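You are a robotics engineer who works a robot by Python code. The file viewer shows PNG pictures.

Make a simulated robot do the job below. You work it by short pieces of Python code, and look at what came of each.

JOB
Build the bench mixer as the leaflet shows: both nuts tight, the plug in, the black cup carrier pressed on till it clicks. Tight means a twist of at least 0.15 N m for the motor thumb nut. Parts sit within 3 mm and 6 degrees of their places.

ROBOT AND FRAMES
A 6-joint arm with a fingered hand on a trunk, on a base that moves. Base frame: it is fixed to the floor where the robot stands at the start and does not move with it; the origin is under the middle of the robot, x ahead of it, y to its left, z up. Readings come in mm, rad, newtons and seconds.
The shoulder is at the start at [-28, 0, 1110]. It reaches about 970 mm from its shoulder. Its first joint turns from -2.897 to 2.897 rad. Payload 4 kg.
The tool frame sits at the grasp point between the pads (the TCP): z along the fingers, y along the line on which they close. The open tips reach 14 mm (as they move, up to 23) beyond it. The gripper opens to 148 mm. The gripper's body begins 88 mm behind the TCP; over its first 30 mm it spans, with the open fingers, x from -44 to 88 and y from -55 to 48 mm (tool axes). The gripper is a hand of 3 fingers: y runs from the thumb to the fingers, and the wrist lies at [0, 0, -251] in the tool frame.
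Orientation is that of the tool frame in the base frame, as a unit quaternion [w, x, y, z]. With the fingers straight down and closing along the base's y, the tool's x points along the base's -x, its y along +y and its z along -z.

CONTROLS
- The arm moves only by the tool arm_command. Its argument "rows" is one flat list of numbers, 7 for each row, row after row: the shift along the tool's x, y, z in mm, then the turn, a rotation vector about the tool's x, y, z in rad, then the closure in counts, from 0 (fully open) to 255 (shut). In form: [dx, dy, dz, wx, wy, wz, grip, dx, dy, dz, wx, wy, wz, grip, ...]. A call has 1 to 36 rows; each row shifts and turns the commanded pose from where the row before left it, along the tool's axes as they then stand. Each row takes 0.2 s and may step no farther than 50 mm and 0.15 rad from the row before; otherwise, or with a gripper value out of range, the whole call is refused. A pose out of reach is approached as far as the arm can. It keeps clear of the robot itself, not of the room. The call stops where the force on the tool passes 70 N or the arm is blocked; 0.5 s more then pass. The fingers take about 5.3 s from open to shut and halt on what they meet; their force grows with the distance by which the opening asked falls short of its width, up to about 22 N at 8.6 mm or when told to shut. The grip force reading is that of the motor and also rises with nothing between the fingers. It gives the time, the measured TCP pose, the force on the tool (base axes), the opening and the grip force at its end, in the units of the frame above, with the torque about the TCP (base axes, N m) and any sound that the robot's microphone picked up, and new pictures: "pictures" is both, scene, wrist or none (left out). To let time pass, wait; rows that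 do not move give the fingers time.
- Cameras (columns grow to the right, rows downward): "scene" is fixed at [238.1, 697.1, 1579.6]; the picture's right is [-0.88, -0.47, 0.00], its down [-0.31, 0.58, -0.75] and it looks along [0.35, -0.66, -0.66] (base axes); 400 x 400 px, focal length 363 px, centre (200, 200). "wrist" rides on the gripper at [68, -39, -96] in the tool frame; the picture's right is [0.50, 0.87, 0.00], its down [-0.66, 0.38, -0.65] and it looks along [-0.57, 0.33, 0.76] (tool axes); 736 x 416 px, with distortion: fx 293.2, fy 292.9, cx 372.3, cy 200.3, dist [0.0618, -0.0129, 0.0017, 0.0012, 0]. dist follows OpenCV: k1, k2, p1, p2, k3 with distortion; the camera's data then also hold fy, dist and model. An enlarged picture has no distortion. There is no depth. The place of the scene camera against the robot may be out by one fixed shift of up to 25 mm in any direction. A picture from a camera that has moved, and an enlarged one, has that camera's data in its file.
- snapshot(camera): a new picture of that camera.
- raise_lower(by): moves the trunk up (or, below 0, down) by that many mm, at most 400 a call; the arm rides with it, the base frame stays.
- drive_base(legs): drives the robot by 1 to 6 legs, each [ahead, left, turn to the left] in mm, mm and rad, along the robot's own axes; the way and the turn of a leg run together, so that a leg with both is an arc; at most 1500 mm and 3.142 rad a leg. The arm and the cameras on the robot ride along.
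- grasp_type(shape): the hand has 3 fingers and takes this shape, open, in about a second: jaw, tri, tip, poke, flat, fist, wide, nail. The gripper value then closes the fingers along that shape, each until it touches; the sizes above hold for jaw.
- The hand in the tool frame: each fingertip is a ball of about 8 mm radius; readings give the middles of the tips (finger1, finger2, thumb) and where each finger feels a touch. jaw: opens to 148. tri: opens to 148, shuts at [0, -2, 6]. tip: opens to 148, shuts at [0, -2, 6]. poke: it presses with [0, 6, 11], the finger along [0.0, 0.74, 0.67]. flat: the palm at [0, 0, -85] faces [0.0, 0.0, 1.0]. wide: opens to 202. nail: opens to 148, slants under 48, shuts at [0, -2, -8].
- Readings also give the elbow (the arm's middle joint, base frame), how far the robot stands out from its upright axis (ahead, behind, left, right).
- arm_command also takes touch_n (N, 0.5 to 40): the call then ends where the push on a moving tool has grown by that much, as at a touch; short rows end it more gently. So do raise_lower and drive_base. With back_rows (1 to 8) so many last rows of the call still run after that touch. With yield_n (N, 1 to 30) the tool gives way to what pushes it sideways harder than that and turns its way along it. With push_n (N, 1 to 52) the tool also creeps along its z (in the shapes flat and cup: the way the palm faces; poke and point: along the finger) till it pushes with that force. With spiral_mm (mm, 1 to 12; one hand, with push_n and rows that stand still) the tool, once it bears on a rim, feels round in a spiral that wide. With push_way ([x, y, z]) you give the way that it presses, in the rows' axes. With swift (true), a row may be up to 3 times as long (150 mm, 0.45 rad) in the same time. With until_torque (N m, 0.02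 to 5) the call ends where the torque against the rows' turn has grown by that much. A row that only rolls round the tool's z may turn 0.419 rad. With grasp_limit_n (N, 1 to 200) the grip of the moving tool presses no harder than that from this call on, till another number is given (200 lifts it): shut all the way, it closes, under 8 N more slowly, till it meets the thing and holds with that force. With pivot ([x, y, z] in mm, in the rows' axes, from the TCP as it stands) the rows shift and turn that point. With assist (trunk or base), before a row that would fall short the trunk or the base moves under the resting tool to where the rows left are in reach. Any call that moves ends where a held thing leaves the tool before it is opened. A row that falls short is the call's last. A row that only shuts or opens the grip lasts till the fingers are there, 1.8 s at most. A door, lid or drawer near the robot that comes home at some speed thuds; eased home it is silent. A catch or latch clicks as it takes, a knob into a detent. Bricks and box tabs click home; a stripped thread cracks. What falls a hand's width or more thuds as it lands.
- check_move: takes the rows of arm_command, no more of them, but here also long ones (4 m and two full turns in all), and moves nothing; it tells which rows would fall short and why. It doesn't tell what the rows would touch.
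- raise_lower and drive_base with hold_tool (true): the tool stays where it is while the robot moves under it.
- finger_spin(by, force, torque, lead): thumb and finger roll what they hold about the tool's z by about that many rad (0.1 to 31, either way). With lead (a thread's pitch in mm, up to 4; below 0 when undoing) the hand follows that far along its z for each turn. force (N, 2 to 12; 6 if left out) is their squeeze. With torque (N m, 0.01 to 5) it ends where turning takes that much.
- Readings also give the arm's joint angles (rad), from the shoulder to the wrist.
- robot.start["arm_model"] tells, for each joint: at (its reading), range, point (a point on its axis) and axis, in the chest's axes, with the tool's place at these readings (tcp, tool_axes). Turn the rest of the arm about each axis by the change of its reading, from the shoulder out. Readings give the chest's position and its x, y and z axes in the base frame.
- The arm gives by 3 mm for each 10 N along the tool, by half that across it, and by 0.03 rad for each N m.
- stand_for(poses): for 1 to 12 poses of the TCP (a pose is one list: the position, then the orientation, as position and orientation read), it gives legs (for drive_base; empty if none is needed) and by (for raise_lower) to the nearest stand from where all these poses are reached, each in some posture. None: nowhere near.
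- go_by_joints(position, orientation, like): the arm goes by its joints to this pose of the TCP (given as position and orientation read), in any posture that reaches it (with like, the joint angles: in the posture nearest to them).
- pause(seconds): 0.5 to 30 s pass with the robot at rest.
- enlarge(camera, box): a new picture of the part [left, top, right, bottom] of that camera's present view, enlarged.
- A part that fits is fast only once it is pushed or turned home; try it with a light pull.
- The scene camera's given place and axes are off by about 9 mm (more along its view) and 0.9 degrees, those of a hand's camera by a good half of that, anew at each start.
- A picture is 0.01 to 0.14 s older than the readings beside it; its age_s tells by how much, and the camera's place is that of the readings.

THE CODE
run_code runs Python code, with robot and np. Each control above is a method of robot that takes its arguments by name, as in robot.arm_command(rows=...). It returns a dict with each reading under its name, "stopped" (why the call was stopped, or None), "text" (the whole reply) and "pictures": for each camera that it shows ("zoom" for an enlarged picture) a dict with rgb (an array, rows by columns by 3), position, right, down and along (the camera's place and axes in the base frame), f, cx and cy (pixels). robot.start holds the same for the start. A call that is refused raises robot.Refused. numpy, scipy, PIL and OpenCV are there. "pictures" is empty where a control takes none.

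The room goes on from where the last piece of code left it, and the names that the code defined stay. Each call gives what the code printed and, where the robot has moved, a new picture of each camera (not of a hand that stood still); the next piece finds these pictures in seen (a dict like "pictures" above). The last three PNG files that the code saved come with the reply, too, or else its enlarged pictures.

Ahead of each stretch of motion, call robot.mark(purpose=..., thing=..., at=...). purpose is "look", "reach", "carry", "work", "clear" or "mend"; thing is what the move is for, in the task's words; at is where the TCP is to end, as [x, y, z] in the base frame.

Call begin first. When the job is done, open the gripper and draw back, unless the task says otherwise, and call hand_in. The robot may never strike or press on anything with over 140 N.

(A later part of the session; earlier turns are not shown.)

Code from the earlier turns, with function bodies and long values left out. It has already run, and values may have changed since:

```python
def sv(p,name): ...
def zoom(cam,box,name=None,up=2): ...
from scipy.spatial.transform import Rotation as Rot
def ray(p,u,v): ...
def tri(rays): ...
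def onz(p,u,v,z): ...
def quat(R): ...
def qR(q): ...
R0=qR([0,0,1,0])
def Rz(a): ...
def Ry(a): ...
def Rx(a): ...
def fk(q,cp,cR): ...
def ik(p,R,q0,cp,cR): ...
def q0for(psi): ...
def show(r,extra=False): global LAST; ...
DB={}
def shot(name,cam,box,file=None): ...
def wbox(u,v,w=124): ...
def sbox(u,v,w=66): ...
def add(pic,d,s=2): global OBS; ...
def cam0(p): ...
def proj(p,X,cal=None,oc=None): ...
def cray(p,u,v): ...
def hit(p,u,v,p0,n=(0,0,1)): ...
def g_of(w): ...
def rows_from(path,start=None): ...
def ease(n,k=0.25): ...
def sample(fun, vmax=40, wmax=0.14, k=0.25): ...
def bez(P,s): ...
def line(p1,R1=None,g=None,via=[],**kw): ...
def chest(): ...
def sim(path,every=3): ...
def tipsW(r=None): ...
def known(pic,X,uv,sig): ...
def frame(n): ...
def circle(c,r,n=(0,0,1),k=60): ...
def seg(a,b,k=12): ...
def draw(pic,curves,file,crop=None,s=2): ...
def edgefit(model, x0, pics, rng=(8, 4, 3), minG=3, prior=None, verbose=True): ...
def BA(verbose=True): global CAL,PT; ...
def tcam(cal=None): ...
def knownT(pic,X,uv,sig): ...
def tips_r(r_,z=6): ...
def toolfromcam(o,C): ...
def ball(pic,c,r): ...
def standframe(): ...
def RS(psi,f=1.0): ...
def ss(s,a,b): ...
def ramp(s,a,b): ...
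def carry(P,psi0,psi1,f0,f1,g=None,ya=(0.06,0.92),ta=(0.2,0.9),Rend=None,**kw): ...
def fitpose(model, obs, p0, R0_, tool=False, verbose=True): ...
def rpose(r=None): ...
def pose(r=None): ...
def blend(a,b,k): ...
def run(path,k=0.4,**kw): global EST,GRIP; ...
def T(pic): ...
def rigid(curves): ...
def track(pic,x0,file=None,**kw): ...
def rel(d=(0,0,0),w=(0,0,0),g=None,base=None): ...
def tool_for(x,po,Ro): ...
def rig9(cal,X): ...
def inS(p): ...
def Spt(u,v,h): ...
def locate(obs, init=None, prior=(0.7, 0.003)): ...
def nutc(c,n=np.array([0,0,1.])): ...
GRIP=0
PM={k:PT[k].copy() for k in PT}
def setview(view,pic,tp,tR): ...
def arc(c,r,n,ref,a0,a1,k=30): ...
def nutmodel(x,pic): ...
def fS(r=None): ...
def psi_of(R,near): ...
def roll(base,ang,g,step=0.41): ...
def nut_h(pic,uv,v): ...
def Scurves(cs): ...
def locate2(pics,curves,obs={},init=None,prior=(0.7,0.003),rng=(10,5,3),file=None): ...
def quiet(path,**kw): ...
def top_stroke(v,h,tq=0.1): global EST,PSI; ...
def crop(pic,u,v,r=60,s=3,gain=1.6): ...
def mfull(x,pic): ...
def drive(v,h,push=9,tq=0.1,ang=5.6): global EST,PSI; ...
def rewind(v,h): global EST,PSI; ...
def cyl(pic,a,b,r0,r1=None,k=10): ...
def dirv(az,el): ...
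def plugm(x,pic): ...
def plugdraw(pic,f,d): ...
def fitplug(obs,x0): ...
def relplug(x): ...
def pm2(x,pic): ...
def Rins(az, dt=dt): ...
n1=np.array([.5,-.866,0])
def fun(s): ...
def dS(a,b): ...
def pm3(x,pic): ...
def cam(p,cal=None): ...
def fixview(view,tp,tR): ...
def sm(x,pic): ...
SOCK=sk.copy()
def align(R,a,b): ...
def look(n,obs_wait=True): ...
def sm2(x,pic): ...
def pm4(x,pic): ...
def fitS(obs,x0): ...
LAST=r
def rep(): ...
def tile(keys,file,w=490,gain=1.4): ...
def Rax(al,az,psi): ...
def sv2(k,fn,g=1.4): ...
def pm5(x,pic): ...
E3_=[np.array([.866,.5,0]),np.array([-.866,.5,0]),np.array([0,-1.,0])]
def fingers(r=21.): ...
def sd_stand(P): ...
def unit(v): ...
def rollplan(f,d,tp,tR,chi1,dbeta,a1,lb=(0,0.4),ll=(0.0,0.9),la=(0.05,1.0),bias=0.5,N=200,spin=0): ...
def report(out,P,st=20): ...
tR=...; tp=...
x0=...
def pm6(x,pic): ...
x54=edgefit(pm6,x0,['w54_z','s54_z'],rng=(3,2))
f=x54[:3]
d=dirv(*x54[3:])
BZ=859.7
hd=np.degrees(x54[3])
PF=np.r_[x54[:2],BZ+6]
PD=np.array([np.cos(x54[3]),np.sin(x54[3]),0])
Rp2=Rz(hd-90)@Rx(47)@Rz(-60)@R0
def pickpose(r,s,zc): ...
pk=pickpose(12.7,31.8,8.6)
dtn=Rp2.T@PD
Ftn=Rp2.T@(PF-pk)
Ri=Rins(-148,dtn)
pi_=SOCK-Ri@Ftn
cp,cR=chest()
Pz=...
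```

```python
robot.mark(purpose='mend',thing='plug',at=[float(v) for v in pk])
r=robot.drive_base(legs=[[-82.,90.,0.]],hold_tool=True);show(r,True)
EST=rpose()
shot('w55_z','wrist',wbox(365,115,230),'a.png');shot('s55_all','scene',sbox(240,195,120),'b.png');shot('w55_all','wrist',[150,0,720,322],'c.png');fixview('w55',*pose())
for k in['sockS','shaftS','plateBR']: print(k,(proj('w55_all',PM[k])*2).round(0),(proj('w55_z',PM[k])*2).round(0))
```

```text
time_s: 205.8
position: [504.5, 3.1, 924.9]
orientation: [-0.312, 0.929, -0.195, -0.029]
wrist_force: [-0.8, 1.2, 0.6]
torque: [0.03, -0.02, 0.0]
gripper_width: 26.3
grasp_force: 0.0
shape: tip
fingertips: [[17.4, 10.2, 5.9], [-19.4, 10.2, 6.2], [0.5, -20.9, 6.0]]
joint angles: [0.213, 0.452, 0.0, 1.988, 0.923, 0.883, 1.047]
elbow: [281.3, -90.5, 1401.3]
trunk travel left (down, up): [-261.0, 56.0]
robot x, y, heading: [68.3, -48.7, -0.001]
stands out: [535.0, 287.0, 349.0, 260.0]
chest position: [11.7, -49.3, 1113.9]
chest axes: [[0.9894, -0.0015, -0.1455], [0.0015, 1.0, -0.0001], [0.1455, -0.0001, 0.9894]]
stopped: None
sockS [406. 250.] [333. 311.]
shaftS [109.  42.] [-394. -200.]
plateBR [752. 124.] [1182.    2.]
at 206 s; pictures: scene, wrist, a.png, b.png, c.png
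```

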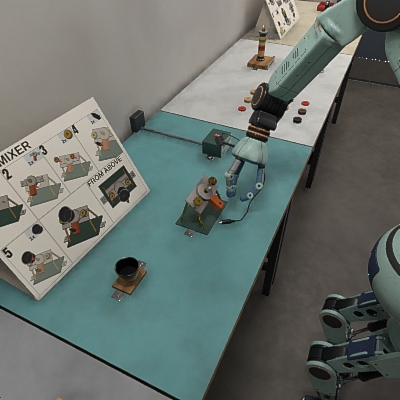

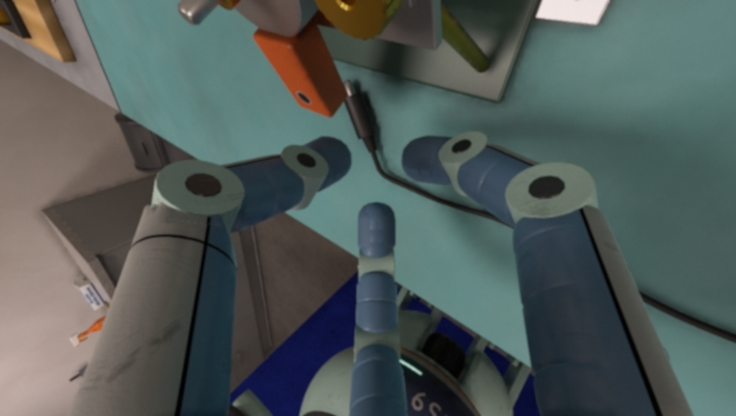

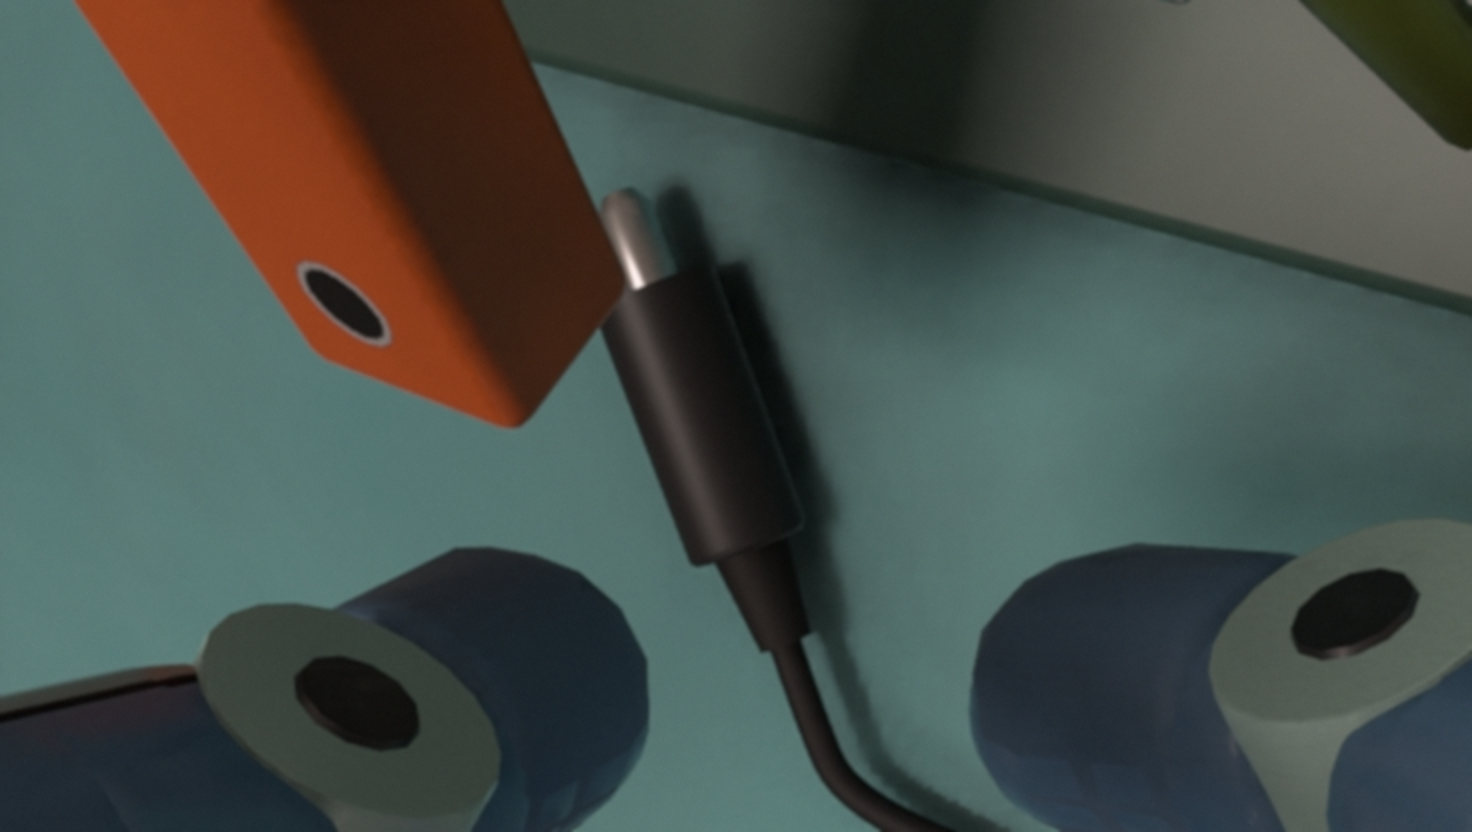

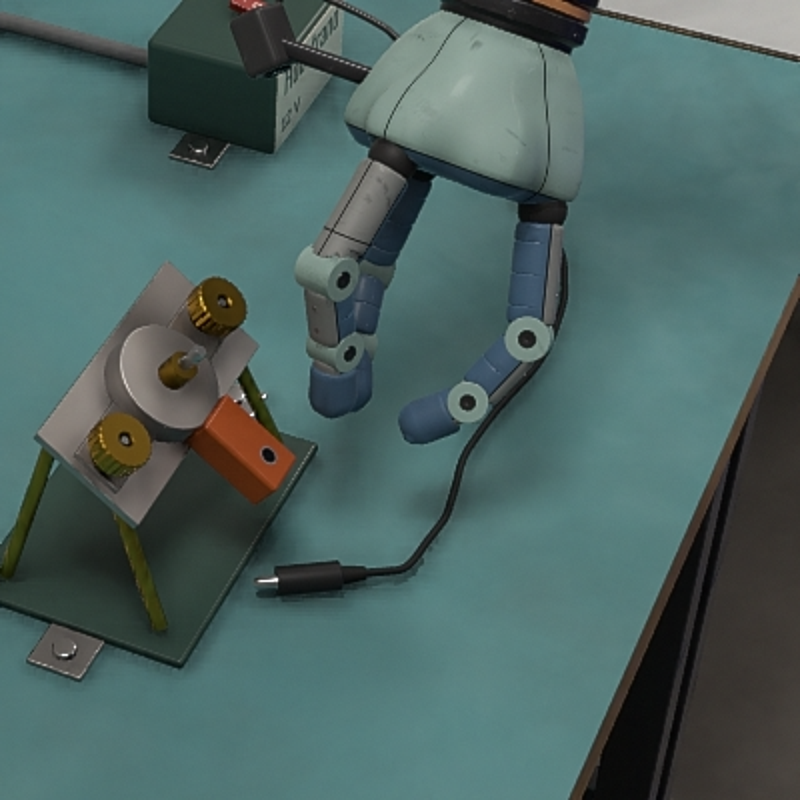

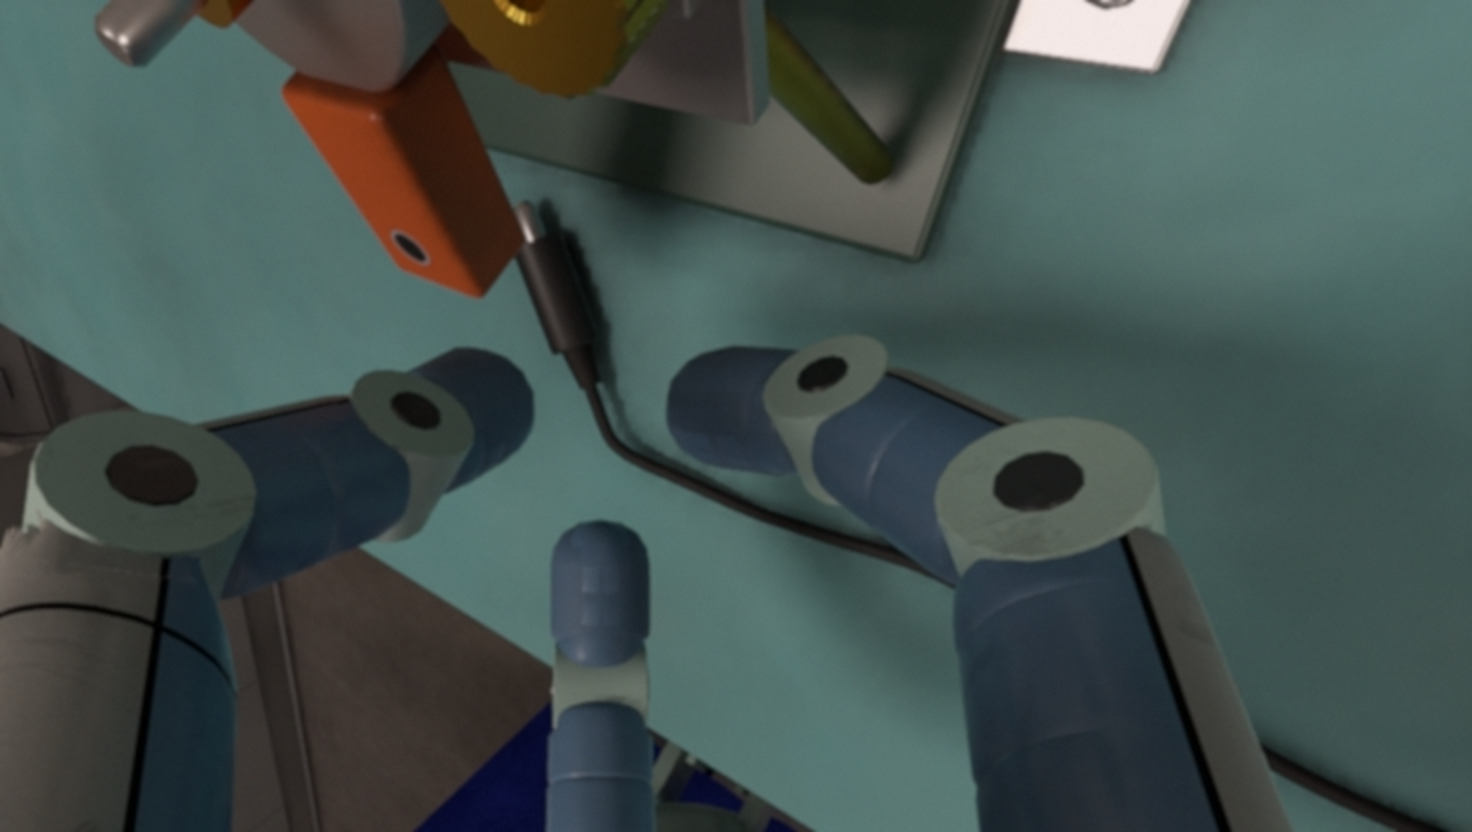

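```python
PM['pF']=PF;PM['pS']=PF-36.2*PD;PM['baseR']=np.array([534.6,-17.8,BZ]);PM['baseL']=np.array([531.7,119.3,BZ])
tp,tR=locate({'w55_all':{'shaftS':(120,41),'plateBR':(754,124),'sockS':(409,247)},'w55_z':{'sockS':(344,304),'pS':(785,643)}},prior=(1.5,0.003));EST=(tp,tR)
def sd_stand(P):
    q=np.array([inS(p) for p in P]);u,v,h=q.T
    o=lambda x,a,b:np.maximum(np.maximum(a-x,x-b),0)
    def cy(u0,v0,r,top): return np.hypot(np.maximum(np.hypot(u-u0,v-v0)-r,0),o(h,0,top))
    def bx(u0,u1,v0,v1,h0,top): return np.sqrt(o(u,u0,u1)**2+o(v,v0,v1)**2+o(h,h0,top)**2)
    return np.min([cy(.7,1,23,12.5),cy(.7,1,6,22),cy(.7,1,3,33.7),cy(0,45,13,16.8),cy(0,-45,13,16.8),bx(22,61,-9.2,11.2,0,16.6),bx(-26,26,-58,58,-4,0)],0)
def clear(p,R,r=21.):
    Fs=[np.vstack([np.linspace(p+R@x,p+R@y,8) for x,y in zip(F,F[1:])]) for F in fingers(r)]
    return [round(float(sd_stand(x).min()-9),1) for x in Fs],round(float(min(x[:,2].min() for x in Fs)-8.5-BZ),1),'cam',round(float(sd_stand([p+R@tcam()[0]])[0])),round(float((p+R@tcam()[0])[2]-BZ))
pre=pk+np.array([0,0,9.])-4*PD
w=Rot.from_matrix(tR.T@Rp2).as_rotvec()
def fun(s): return bez([tp,tp+np.array([-22,10,0.]),pre+np.array([-6,-4,22.]),pre],s),tR@Rot.from_rotvec(w*ss(s,0.0,0.95)).as_matrix(),g_of(18) if s>0.3 else GRIP
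path=sample(fun,vmax=20,wmax=0.13);print(len(path));sim(path,2)
for p,R,g in path[::2]: print(p.round(0),*clear(p,R))
print(robot.check_move(rows=rows_from(path))['text'])
```

```text
loc [ 0.08 -0.46  1.37] [-0.2 -0.7  1.7] [-0.1  0.1 -0.  -0.3  0.2  0.3 -0.1  0.4  0.1 -0.   0.1 -0.3  0.9 -0.1 -0.2  0.6]
18
0 [501.   5. 926.] [0.21 0.44 0.   2.01 0.93 0.87 1.02] 0.0 0.56 0.03
2 [494.  10. 925.] [0.18 0.4  0.   2.07 0.96 0.79 0.87] 0.0 0.5 0.09
4 [490.  15. 922.] [0.15 0.35 0.   2.15 1.03 0.67 0.61] 0.0 0.42 0.15
6 [487.  20. 919.] [0.11 0.31 0.   2.23 1.19 0.55 0.25] 0.0 0.34 0.19
8 [485.  25. 915.] [ 0.08  0.29  0.    2.31  1.47  0.46 -0.23] 0.0 0.26 0.26
10 [484.  30. 911.] [ 0.05  0.29  0.    2.38  1.85  0.45 -0.82] 0.0 0.18 0.3
12 [483.  35. 906.] [ 0.04  0.31  0.    2.45  2.2   0.53 -1.38] 0.0 0.12 0.27
14 [483.  40. 900.] [ 0.03  0.36  0.    2.5   2.4   0.67 -1.81] 0.0 0.07 0.19
15 [484.  42. 896.] [ 0.03  0.39  0.    2.51  2.45  0.73 -1.95] 0.0 0.05 0.14
16 [485.  44. 891.] [ 0.03  0.42  0.    2.52  2.48  0.78 -2.04] 0.0 0.05 0.09
17 [486.  45. 886.] [ 0.02  0.44  0.    2.51  2.49  0.79 -2.05] 0.0 0.06 0.02
[501.   5. 926.] [31.4, 43.5, 20.1] 44.2 cam 75 155
[494.  10. 925.] [31.4, 45.7, 20.3] 44.8 cam 77 163
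[490.  15. 922.] [27.0, 46.6, 22.9] 40.8 cam 87 172
[487.  20. 919.] [20.3, 46.0, 26.9] 35.6 cam 91 177
[485.  25. 915.] [13.9, 44.2, 31.0] 30.9 cam 99 176
[484.  30. 911.] [8.8, 41.6, 35.1] 26.8 cam 111 170
[483.  35. 906.] [7.1, 38.3, 39.2] 22.9 cam 125 158
[483.  40. 900.] [8.8, 35.3, 43.5] 18.2 cam 130 141
[485.  44. 891.] [9.5, 34.5, 48.0] 10.7 cam 129 123
every row is in reach
fingertips at the last pose, as now bent (base frame): [[501.0, 56.0, 896.0], [494.0, 28.0, 873.0], [474.0, 59.0, 873.0]]
at 206 s; pictures: scene, wrist
```

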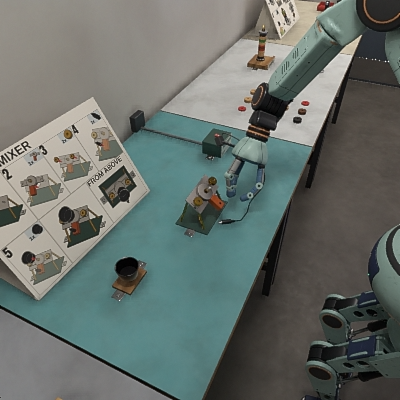

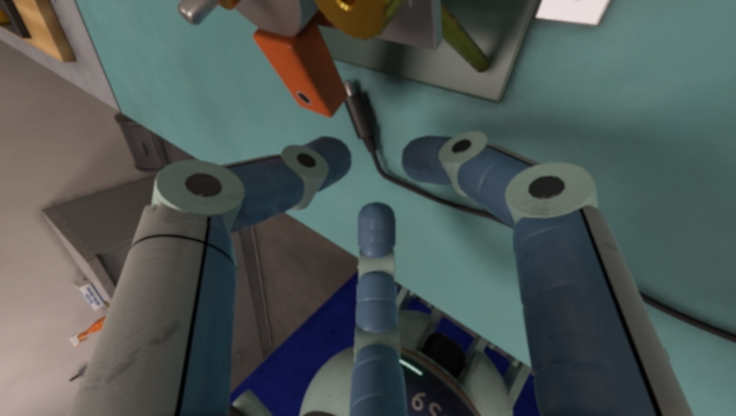

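```python
robot.mark(purpose='reach',thing='plug',at=[float(v) for v in pk])
r=run(path,k=0.2)
shot('w56_z','wrist',wbox(375,160,210),'a.png');shot('s56_z','scene',sbox(233,215,36),'b.png');shot('w56_all','wrist',[200,0,736,303],'c.png');fixview('w56',*pose())
for k in['sockS','shaftS','plateBR','plateBL','baseL','baseR','boltL']: print(k,(proj('w56_all',PM[k])*2).round(0))
```

```text
time_s: 209.7
position: [486.5, 44.6, 884.5]
orientation: [-0.013, 0.778, 0.486, 0.398]
wrist_force: [0.0, 0.7, 0.0]
torque: [0.0, -0.02, 0.03]
gripper_width: 17.3
grasp_force: 0.1
fingertips: [[14.4, 8.3, 6.0], [-14.1, 8.5, 6.1], [-0.2, -17.1, 6.3]]
joint angles: [0.023, 0.445, 0.0, 2.508, 2.499, 0.785, -2.059]
joints allow a turn about the tool's z of: [5.061, -0.873]
stopped: None
err [ 0.8 -0.7 -1.5] [-2.   0.1 -0.3]
sockS [865. 443.]
shaftS [1314.  417.]
plateBR [942. 725.]
plateBL [982.  15.]
baseL [572.  46.]
baseR [618. 726.]
boltL [737. -24.]
at 210 s; pictures: scene, wrist, a.png, b.png, c.png
```

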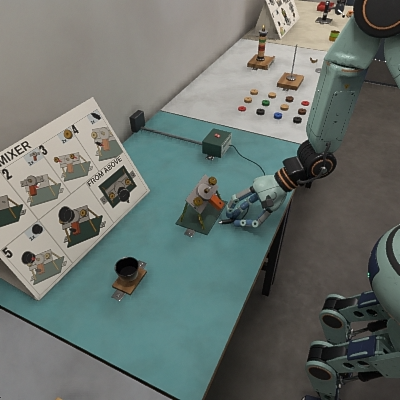

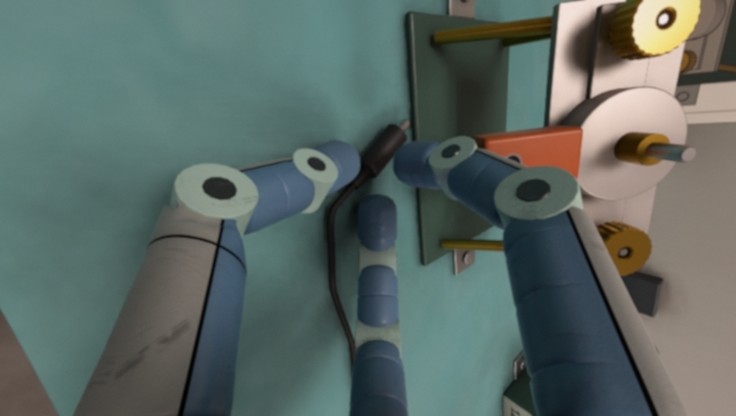

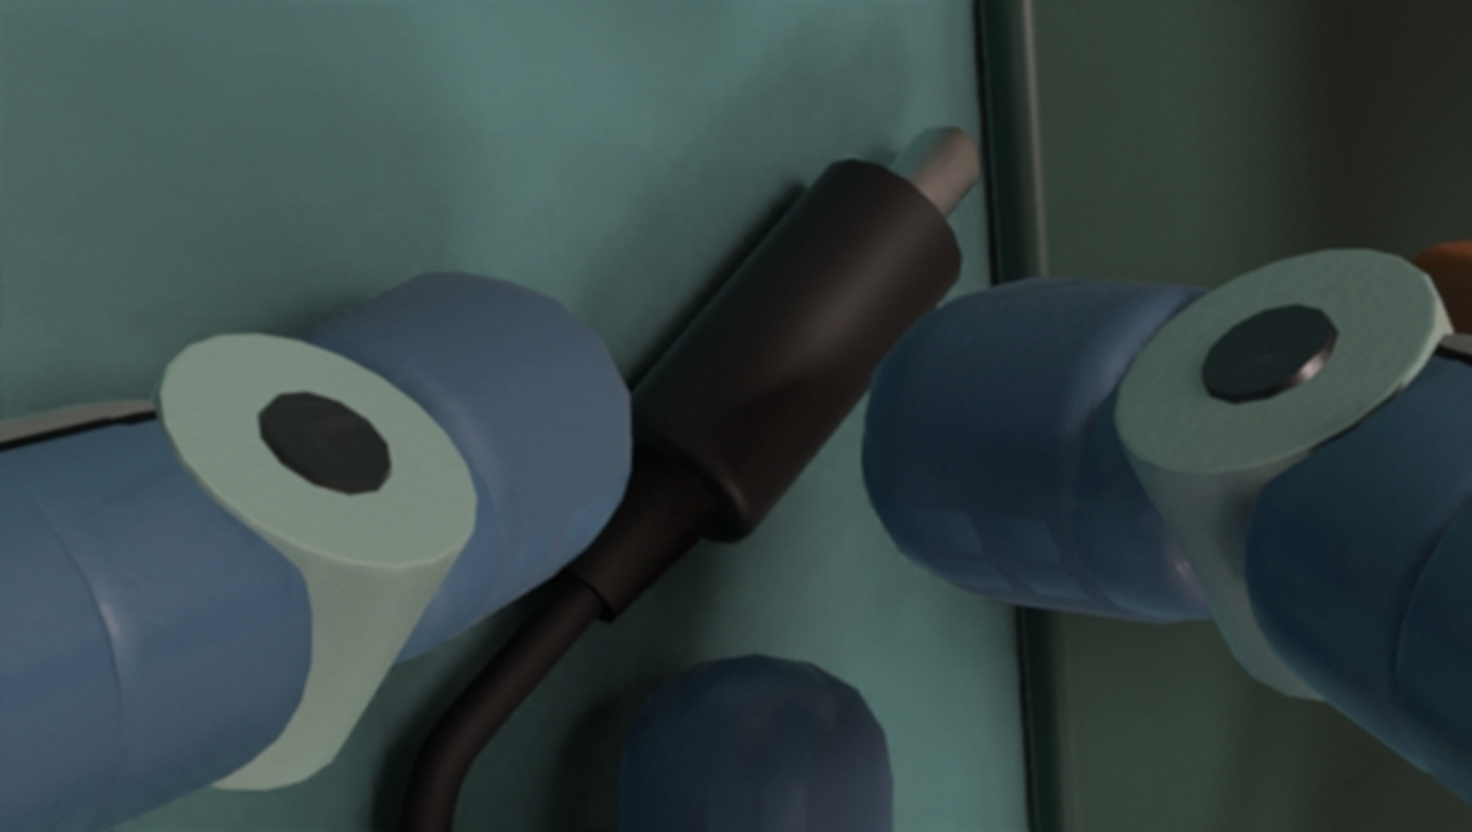

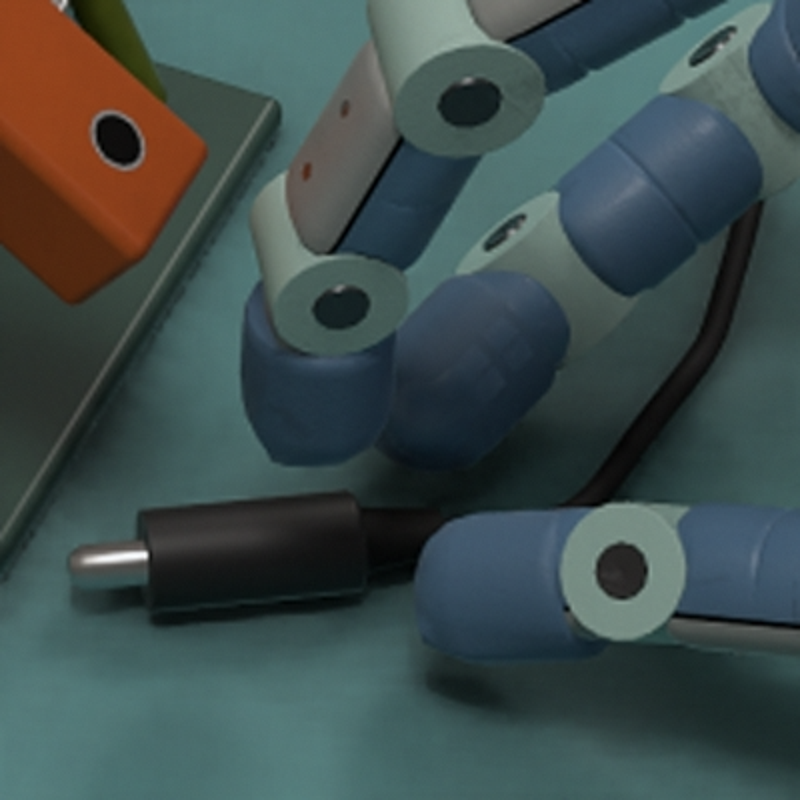

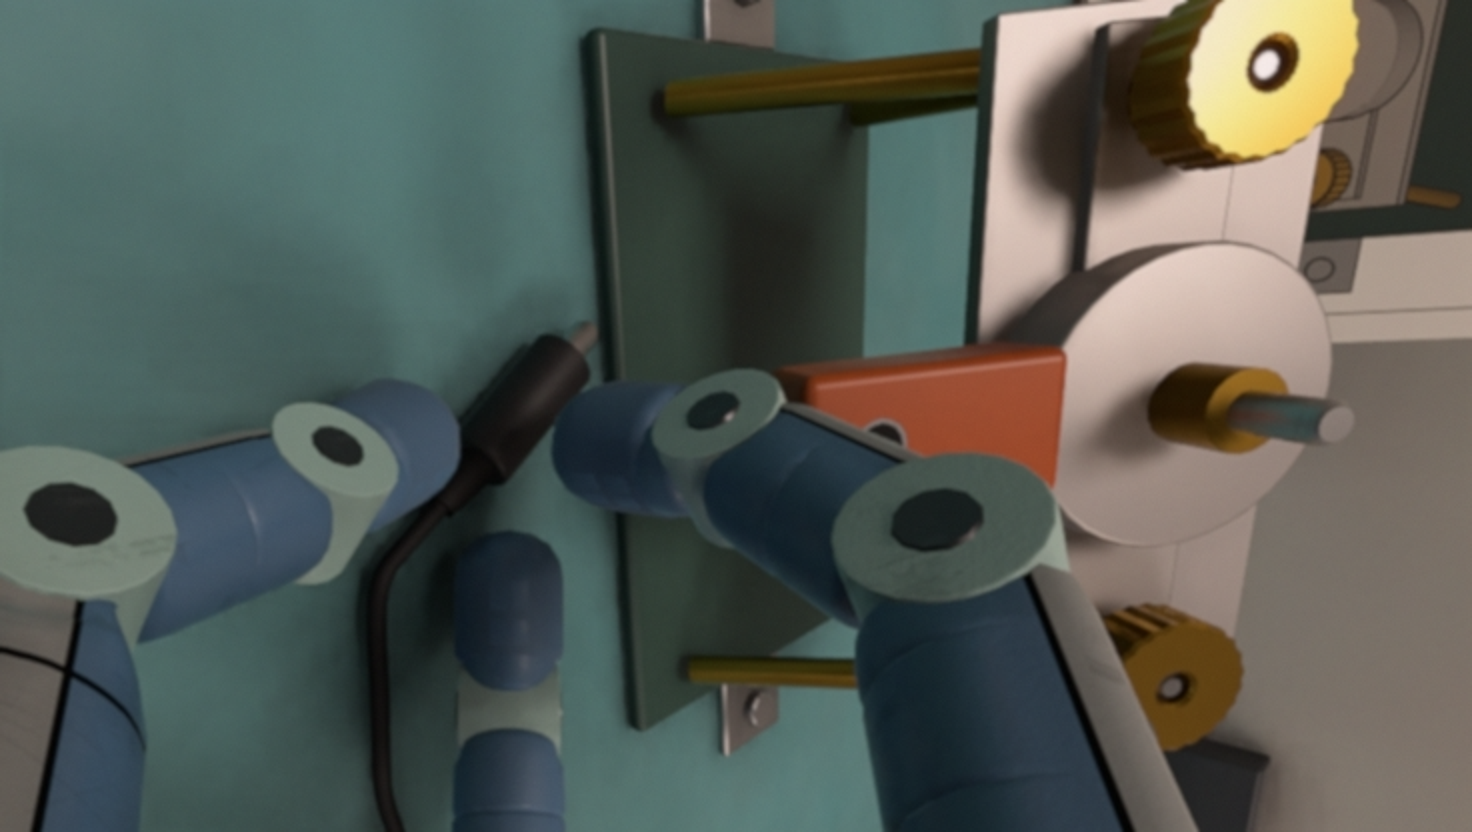

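```python
tp,tR=locate({'w56_all':{'shaftS':(1335,423),'plateBL':(997,17),'studLtip':(1267,65),'studRtip':(1171,687),'boltR':(759,707)},'w56_z':{'pS':(583,594)}},prior=(2.5,0.006));EST=(tp,tR);fixview('w56',tp,tR)
for pic,w_,s_ in[('w56_z',(325,442),(622,571)),('w56_z',(1269,353),(341,307)),('w56_all',(937,519),(469,101))]:
    x,e=tri([cray(pic,w_[0]/2,w_[1]/2),cray('s56_z',s_[0]/2,s_[1]/2)]);q=tR.T@(x-tp);print(q.round(1),e,q@n1)
def pm7(x,pic):
    f=x[:3];d=dirv(x[3],x[4]);ref=cam(DB[pic])[0]-f
    cs=cyl(pic,f-2*d,f-22*d,5.95,k=14)
    if DB[pic]['cam']!='scene': cs=[c for c in cs if proj(pic,c[0])[0]>proj(pic,f-2*d)[0]]+cyl(pic,f+4*d,f+7*d,2.6,k=6)
    return cs+[arc(f,5.95,d,ref,-80,80,20)]
x56=edgefit(pm7,x54,['w56_z','s56_z'],rng=(5,3,2));print(x54)
draw('w56_z',plugdraw('w56_z',PF,PD),'a.png')
print('rot err',np.degrees(Rot.from_matrix(tR@Rp2.T).as_rotvec()),tp,pre)
for t in LAST['fingertips']:
    q=tp+tR@np.array(t);print(round((PF-q)@PD,1),round(np.cross(PD,q-PF)[2],1),round(q[2]-BZ,1))
```

```text
loc [-1.96  0.18 -1.38] [-3.4  5.8  4.1] [-0.1 -0.8  4.7 -0.2 -0.8  1.  -0.7 -0.6  1.2  0.4 -0.2  0.3 -0.8  0.1 -0.6 -0.6  1.   0.7]
[  8.2 -27.9 -11.5] [0.2, 0.2] 28.310958686273338
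[32.9 10.3 -7.3] [0.1, 0.1] 7.5359052598275085
[ 45.6  16.7 -38.5] [0.0, 0.0] 8.304178637232226
fit [516.232  65.931 864.582   0.644   0.015] n 94 med 0.47 inl 0.72
[515.47   65.284 865.802   0.593  -0.003]
rot err [-0.215  0.333  0.232] [483.926  45.306 884.346] [485.731  45.251 886.036]
21.5 1.1 32.6
38.3 -13.4 14.7
38.8 15.8 14.0
at 210 s; pictures: a.png
```

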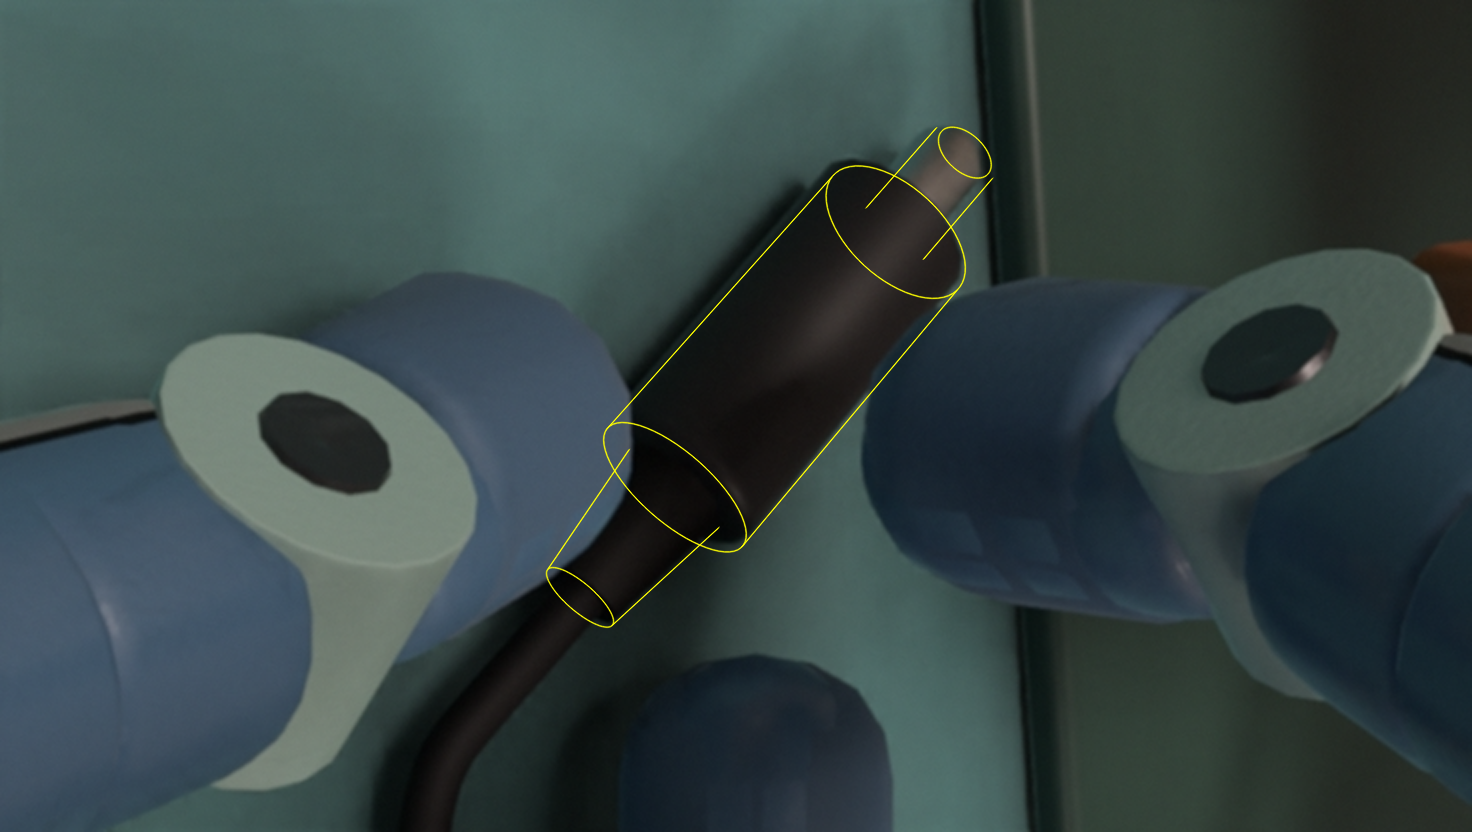

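```python
tgt=pickpose(12.7,31.5,8.3)+np.array([0,0,1.44])
path=line(tgt,Rp2,g=GRIP,via=[tgt+np.array([0,0,3.])],vmax=2.5)
r=run(path,k=0.1,touch_n=2)
def plook(n):
    shot(f'w{n}_z','wrist',wbox(375,160,210));shot(f's{n}_z','scene',sbox(231,216,30));shot(f'w{n}_all','wrist',[200,0,736,303],'c.png');fixview(f'w{n}',*pose())
    sv2(f'w{n}_z','a.png');sv2(f's{n}_z','b.png')
plook(57)
```

```text
time_s: 211.4
position: [490.9, 47.0, 880.0]
orientation: [-0.013, 0.777, 0.486, 0.401]
wrist_force: [0.7, 0.6, 0.1]
torque: [0.0, -0.04, -0.02]
gripper_width: 18.3
grasp_force: 0.0
fingertips: [[14.4, 8.3, 6.0], [-14.1, 8.5, 6.1], [-0.2, -17.1, 6.3]]
touch: [-, -, [-5.3, -18.2, 15.3]]
joint angles: [0.017, 0.471, 0.0, 2.491, 2.512, 0.801, -2.066]
joints allow a turn about the tool's z of: [5.061, -0.873]
stopped in row 5: the force on the tool changed by as much as was asked; the commanded pose now lies on the row's line, as far along as the tool got
stopped: stopped in row 5: the force on the tool changed by as much as was asked; the commanded pose now lies on the row's line, as far along as the tool got
err [ 1.6 -0.7  1.8] [ 1.  -5.3  0.5]
at 211 s; pictures: scene, wrist, c.png, a.png, b.png
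```

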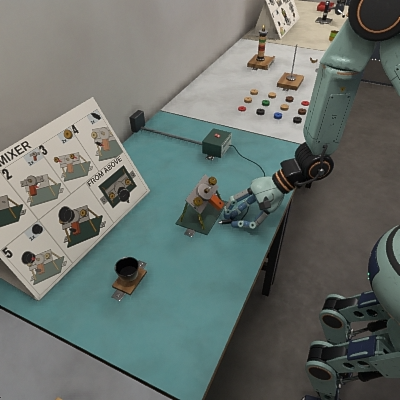

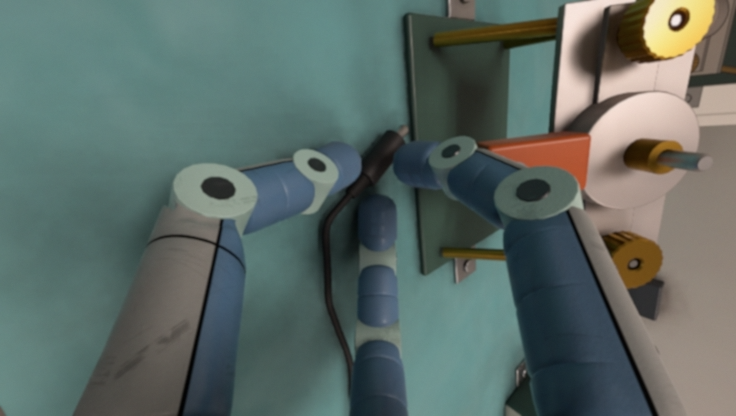

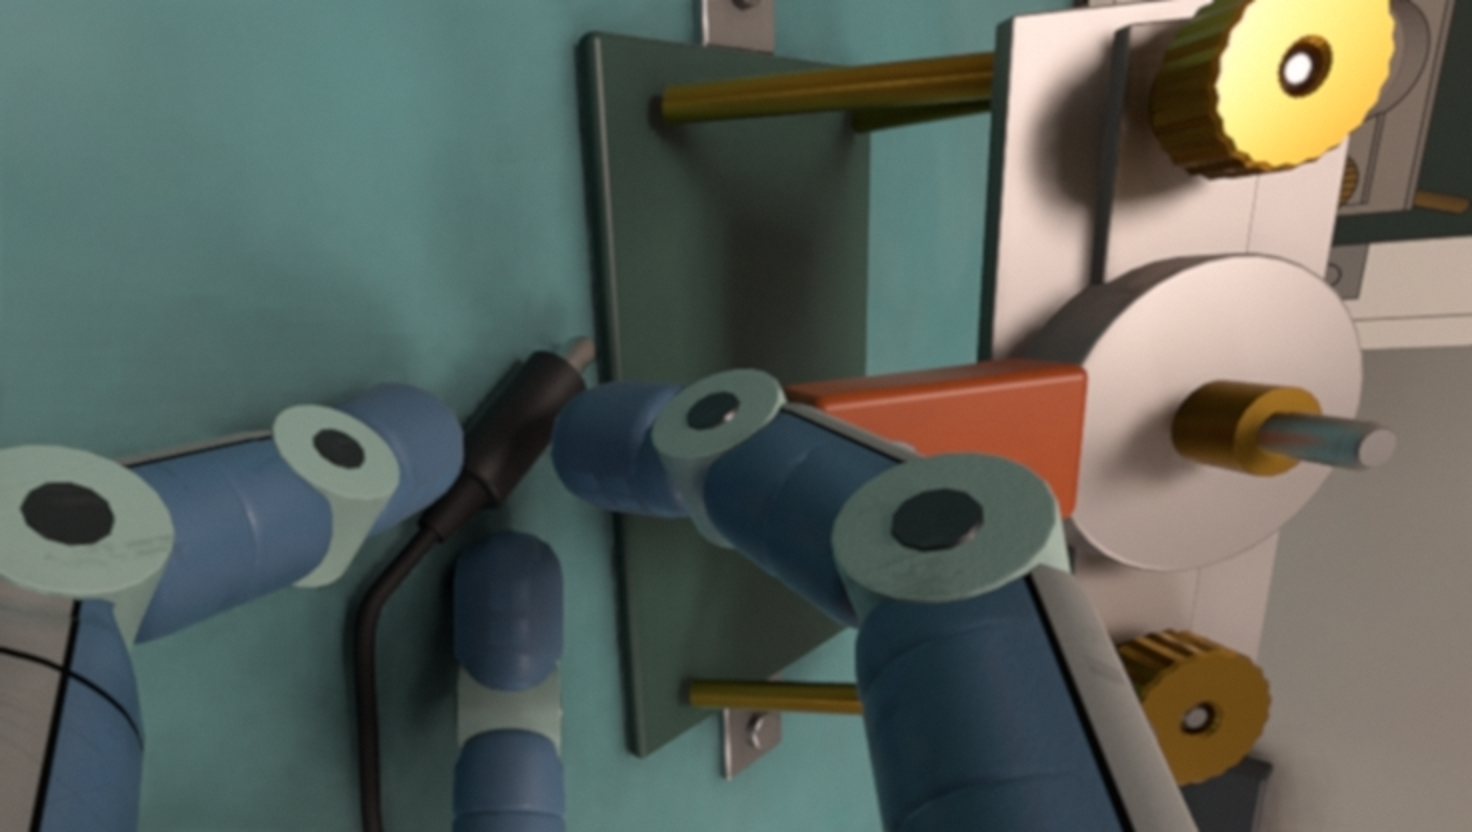

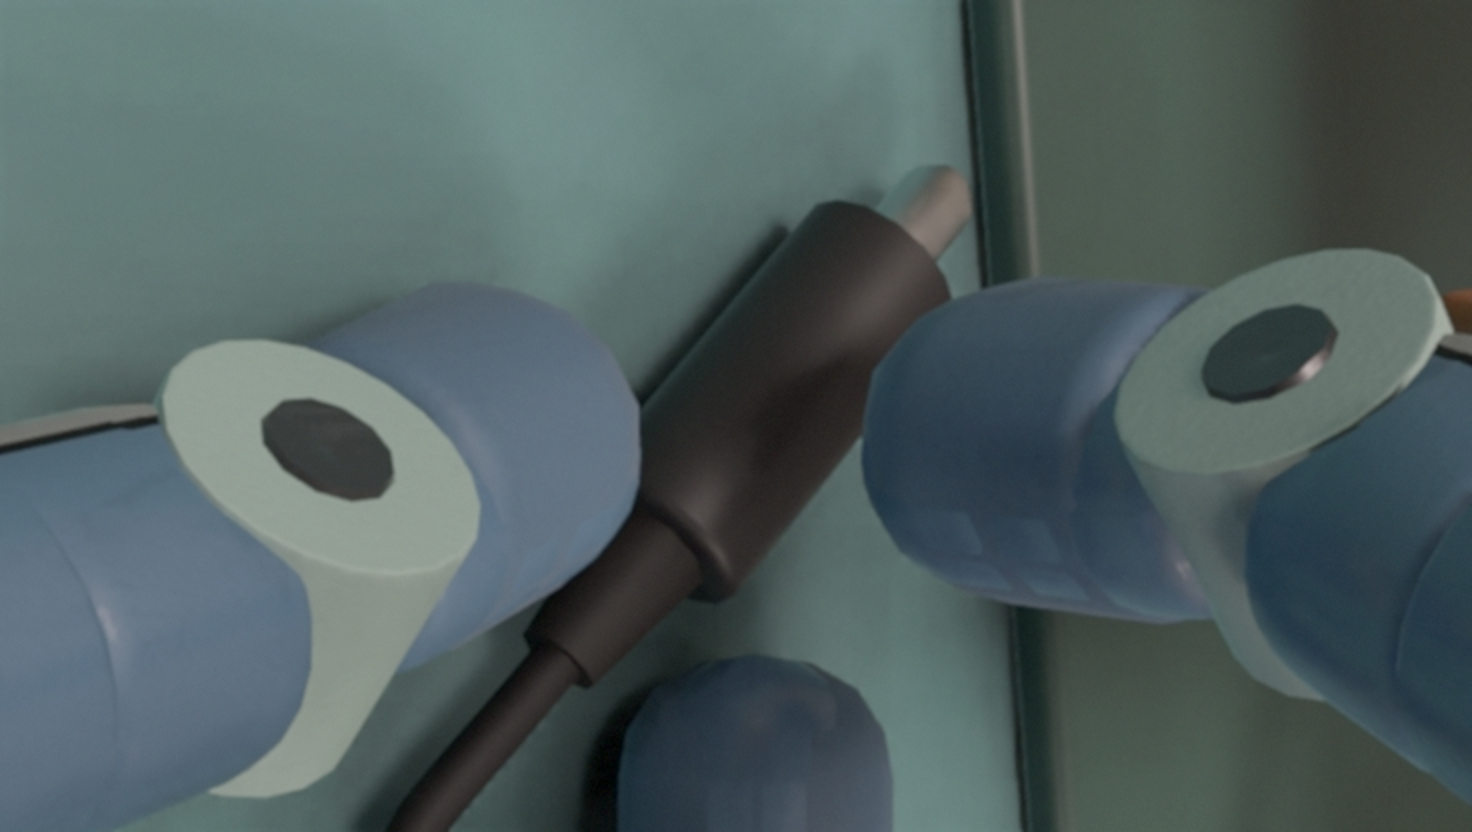

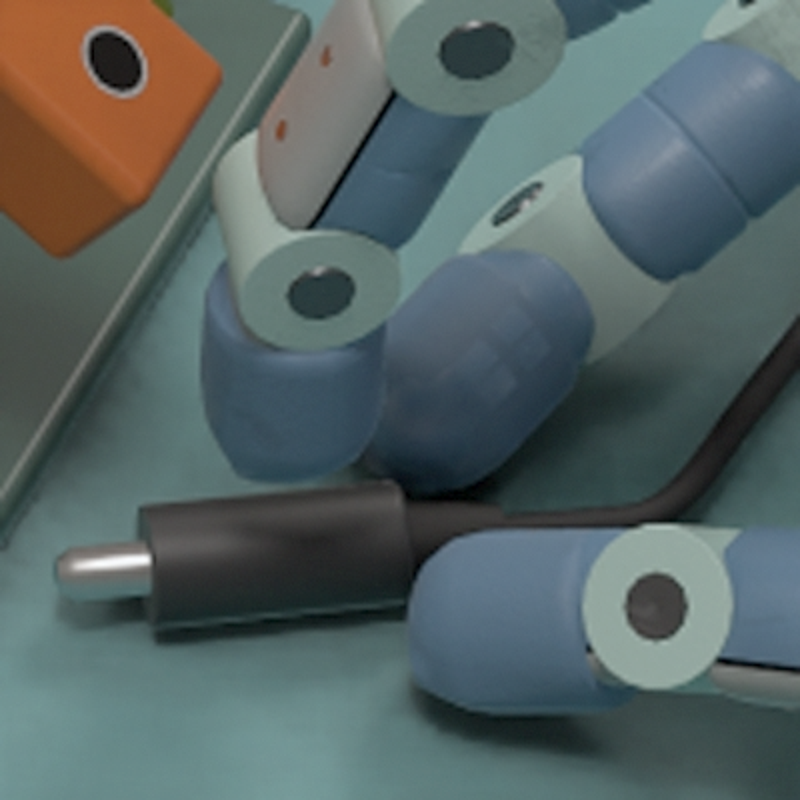

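```python
EST=(tgt+np.array([0,0,1.]),Rp2)
tp,tR=locate({'w57_all':{'shaftS':(1376,447),'studLtip':(1297,68),'studRtip':(1196,717),'boltR':(759,731)},'w57_z':{'pS':(558,660)}},prior=(2,0.003));EST=(tp,tR);fixview('w57',tp,tR)
for pic,w_,s_ in[('w57_z',(328,449),(656,606)),('w57_z',(1269,353),(321,293)),('w57_all',(937,519),(476,50))]:
    x,e=tri([cray(pic,w_[0]/2,w_[1]/2),cray('s57_z',s_[0]/2,s_[1]/2)]);q=tR.T@(x-tp);print(q.round(1),e,q@n1)
print('rot err',np.degrees(Rot.from_matrix(tR@Rp2.T).as_rotvec()),tp,tgt)
for t in LAST['fingertips']+[LAST['touch'][2]]:
    q=tp+tR@np.array(t);print(round((PF-q)@PD,1),round(np.cross(PD,q-PF)[2],1),round(q[2]-BZ,1))
def balls(pic,tips,r=8):
    return [(circle(tp+tR@np.array(t),r,unit(cam(DB[pic])[0]-tp-tR@np.array(t))),(255,0,0)) for t in tips]
draw('w57_z',plugdraw('w57_z',PF,PD)+balls('w57_z',LAST['fingertips']),'a.png');draw('s57_z',plugdraw('s57_z',PF,PD)+balls('s57_z',LAST['fingertips']),'b.png')
```

```text
loc [0.23 0.   0.34] [-0.3  0.1  1.9] [ 0.1 -0.5  0.5  1.2 -0.9 -0.3  2.5 -0.7 -0.2  0.2  0.1  0.   0.2 -0.1  0.   0.6]
[  8.3 -27.7 -12. ] [0.2, 0.2] 28.16818358986407
[33.  10.2 -7.6] [0.1, 0.1] 7.682971993085898
[ 45.7  16.4 -38.8] [0.0, 0.0] 8.6324594430146
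rot err [-0.017  0.007  0.107] [489.529  47.657 879.516] [489.297  47.653 878.176]
15.6 -0.1 27.9
32.3 -14.5 9.8
32.7 14.6 9.1
29.5 13.0 -0.6
at 211 s; pictures: a.png, b.png
```

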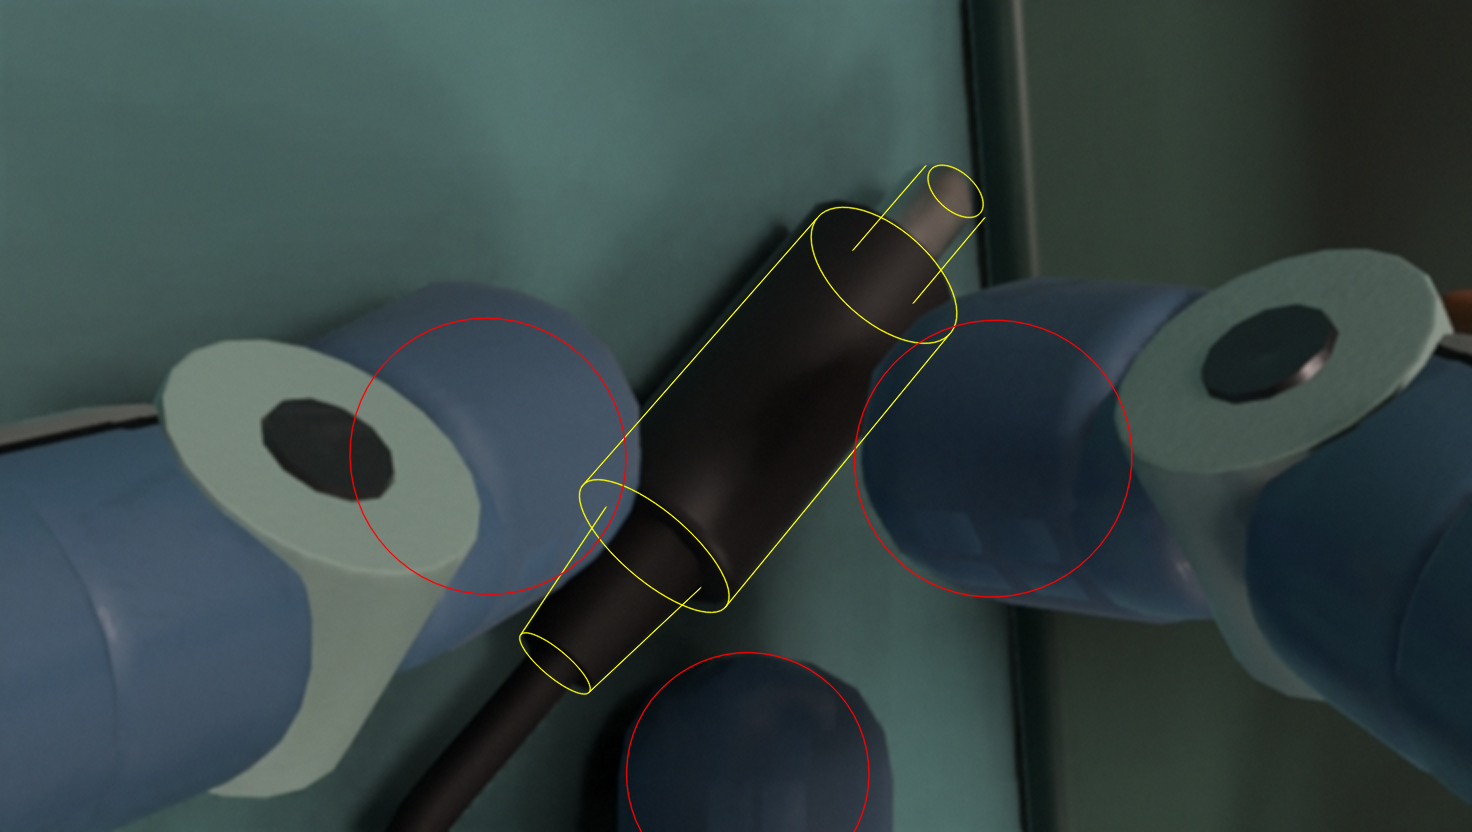

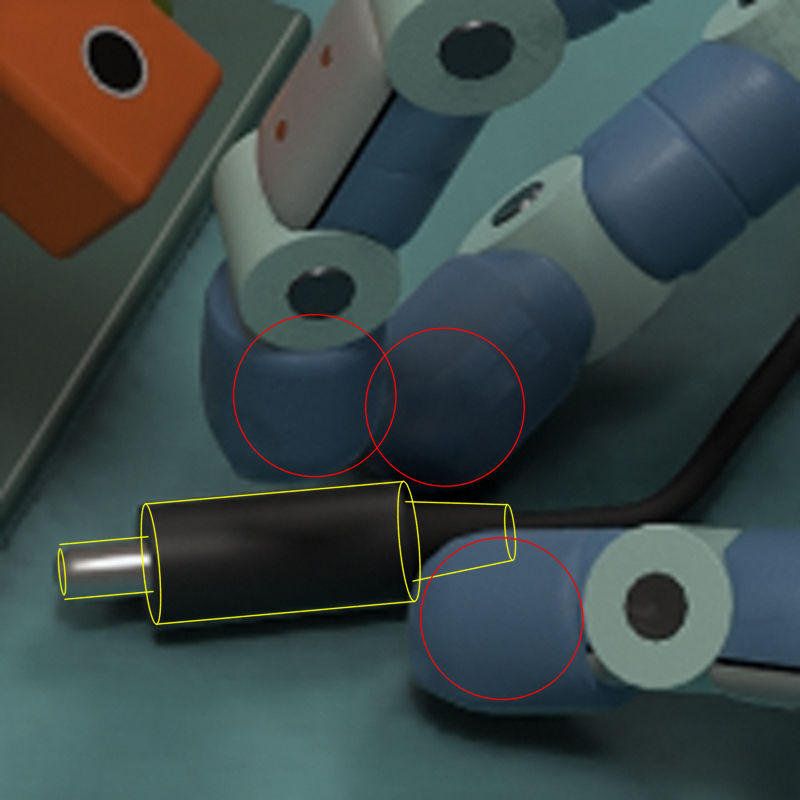

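```python
g=g_of(6);dl=np.array([0,0,-1.3])-0.3*PD
path=[(tp+dl*k,tR,g) for k in(0.25,0.5,0.75,1,1,1)]
r=run(path,k=0.1,grasp_limit_n=5)
plook(58)
```

```text
time_s: 213.9
position: [490.3, 47.4, 879.6]
orientation: [-0.013, 0.777, 0.486, 0.401]
wrist_force: [-0.1, -0.7, 0.5]
mean force: [-0.26, -0.17, 0.74]
torque: [-0.02, 0.02, -0.02]
gripper_width: 6.1
grasp_force: 1.3
fingertips: [[6.2, 4.1, 4.9], [-7.9, 5.1, 5.2], [-0.4, -9.4, 5.1]]
touch: [-, [-4.1, 2.0, 7.0], [-0.8, -3.8, 7.0]]
joint angles: [0.017, 0.473, 0.0, 2.491, 2.513, 0.803, -2.07]
joints allow a turn about the tool's z of: [5.061, -0.873]
stopped: None
err [ 1.  -0.1  1.4] [ 1.3 -5.4 -1.3]
at 214 s; pictures: scene, wrist, c.png, a.png, b.png
```

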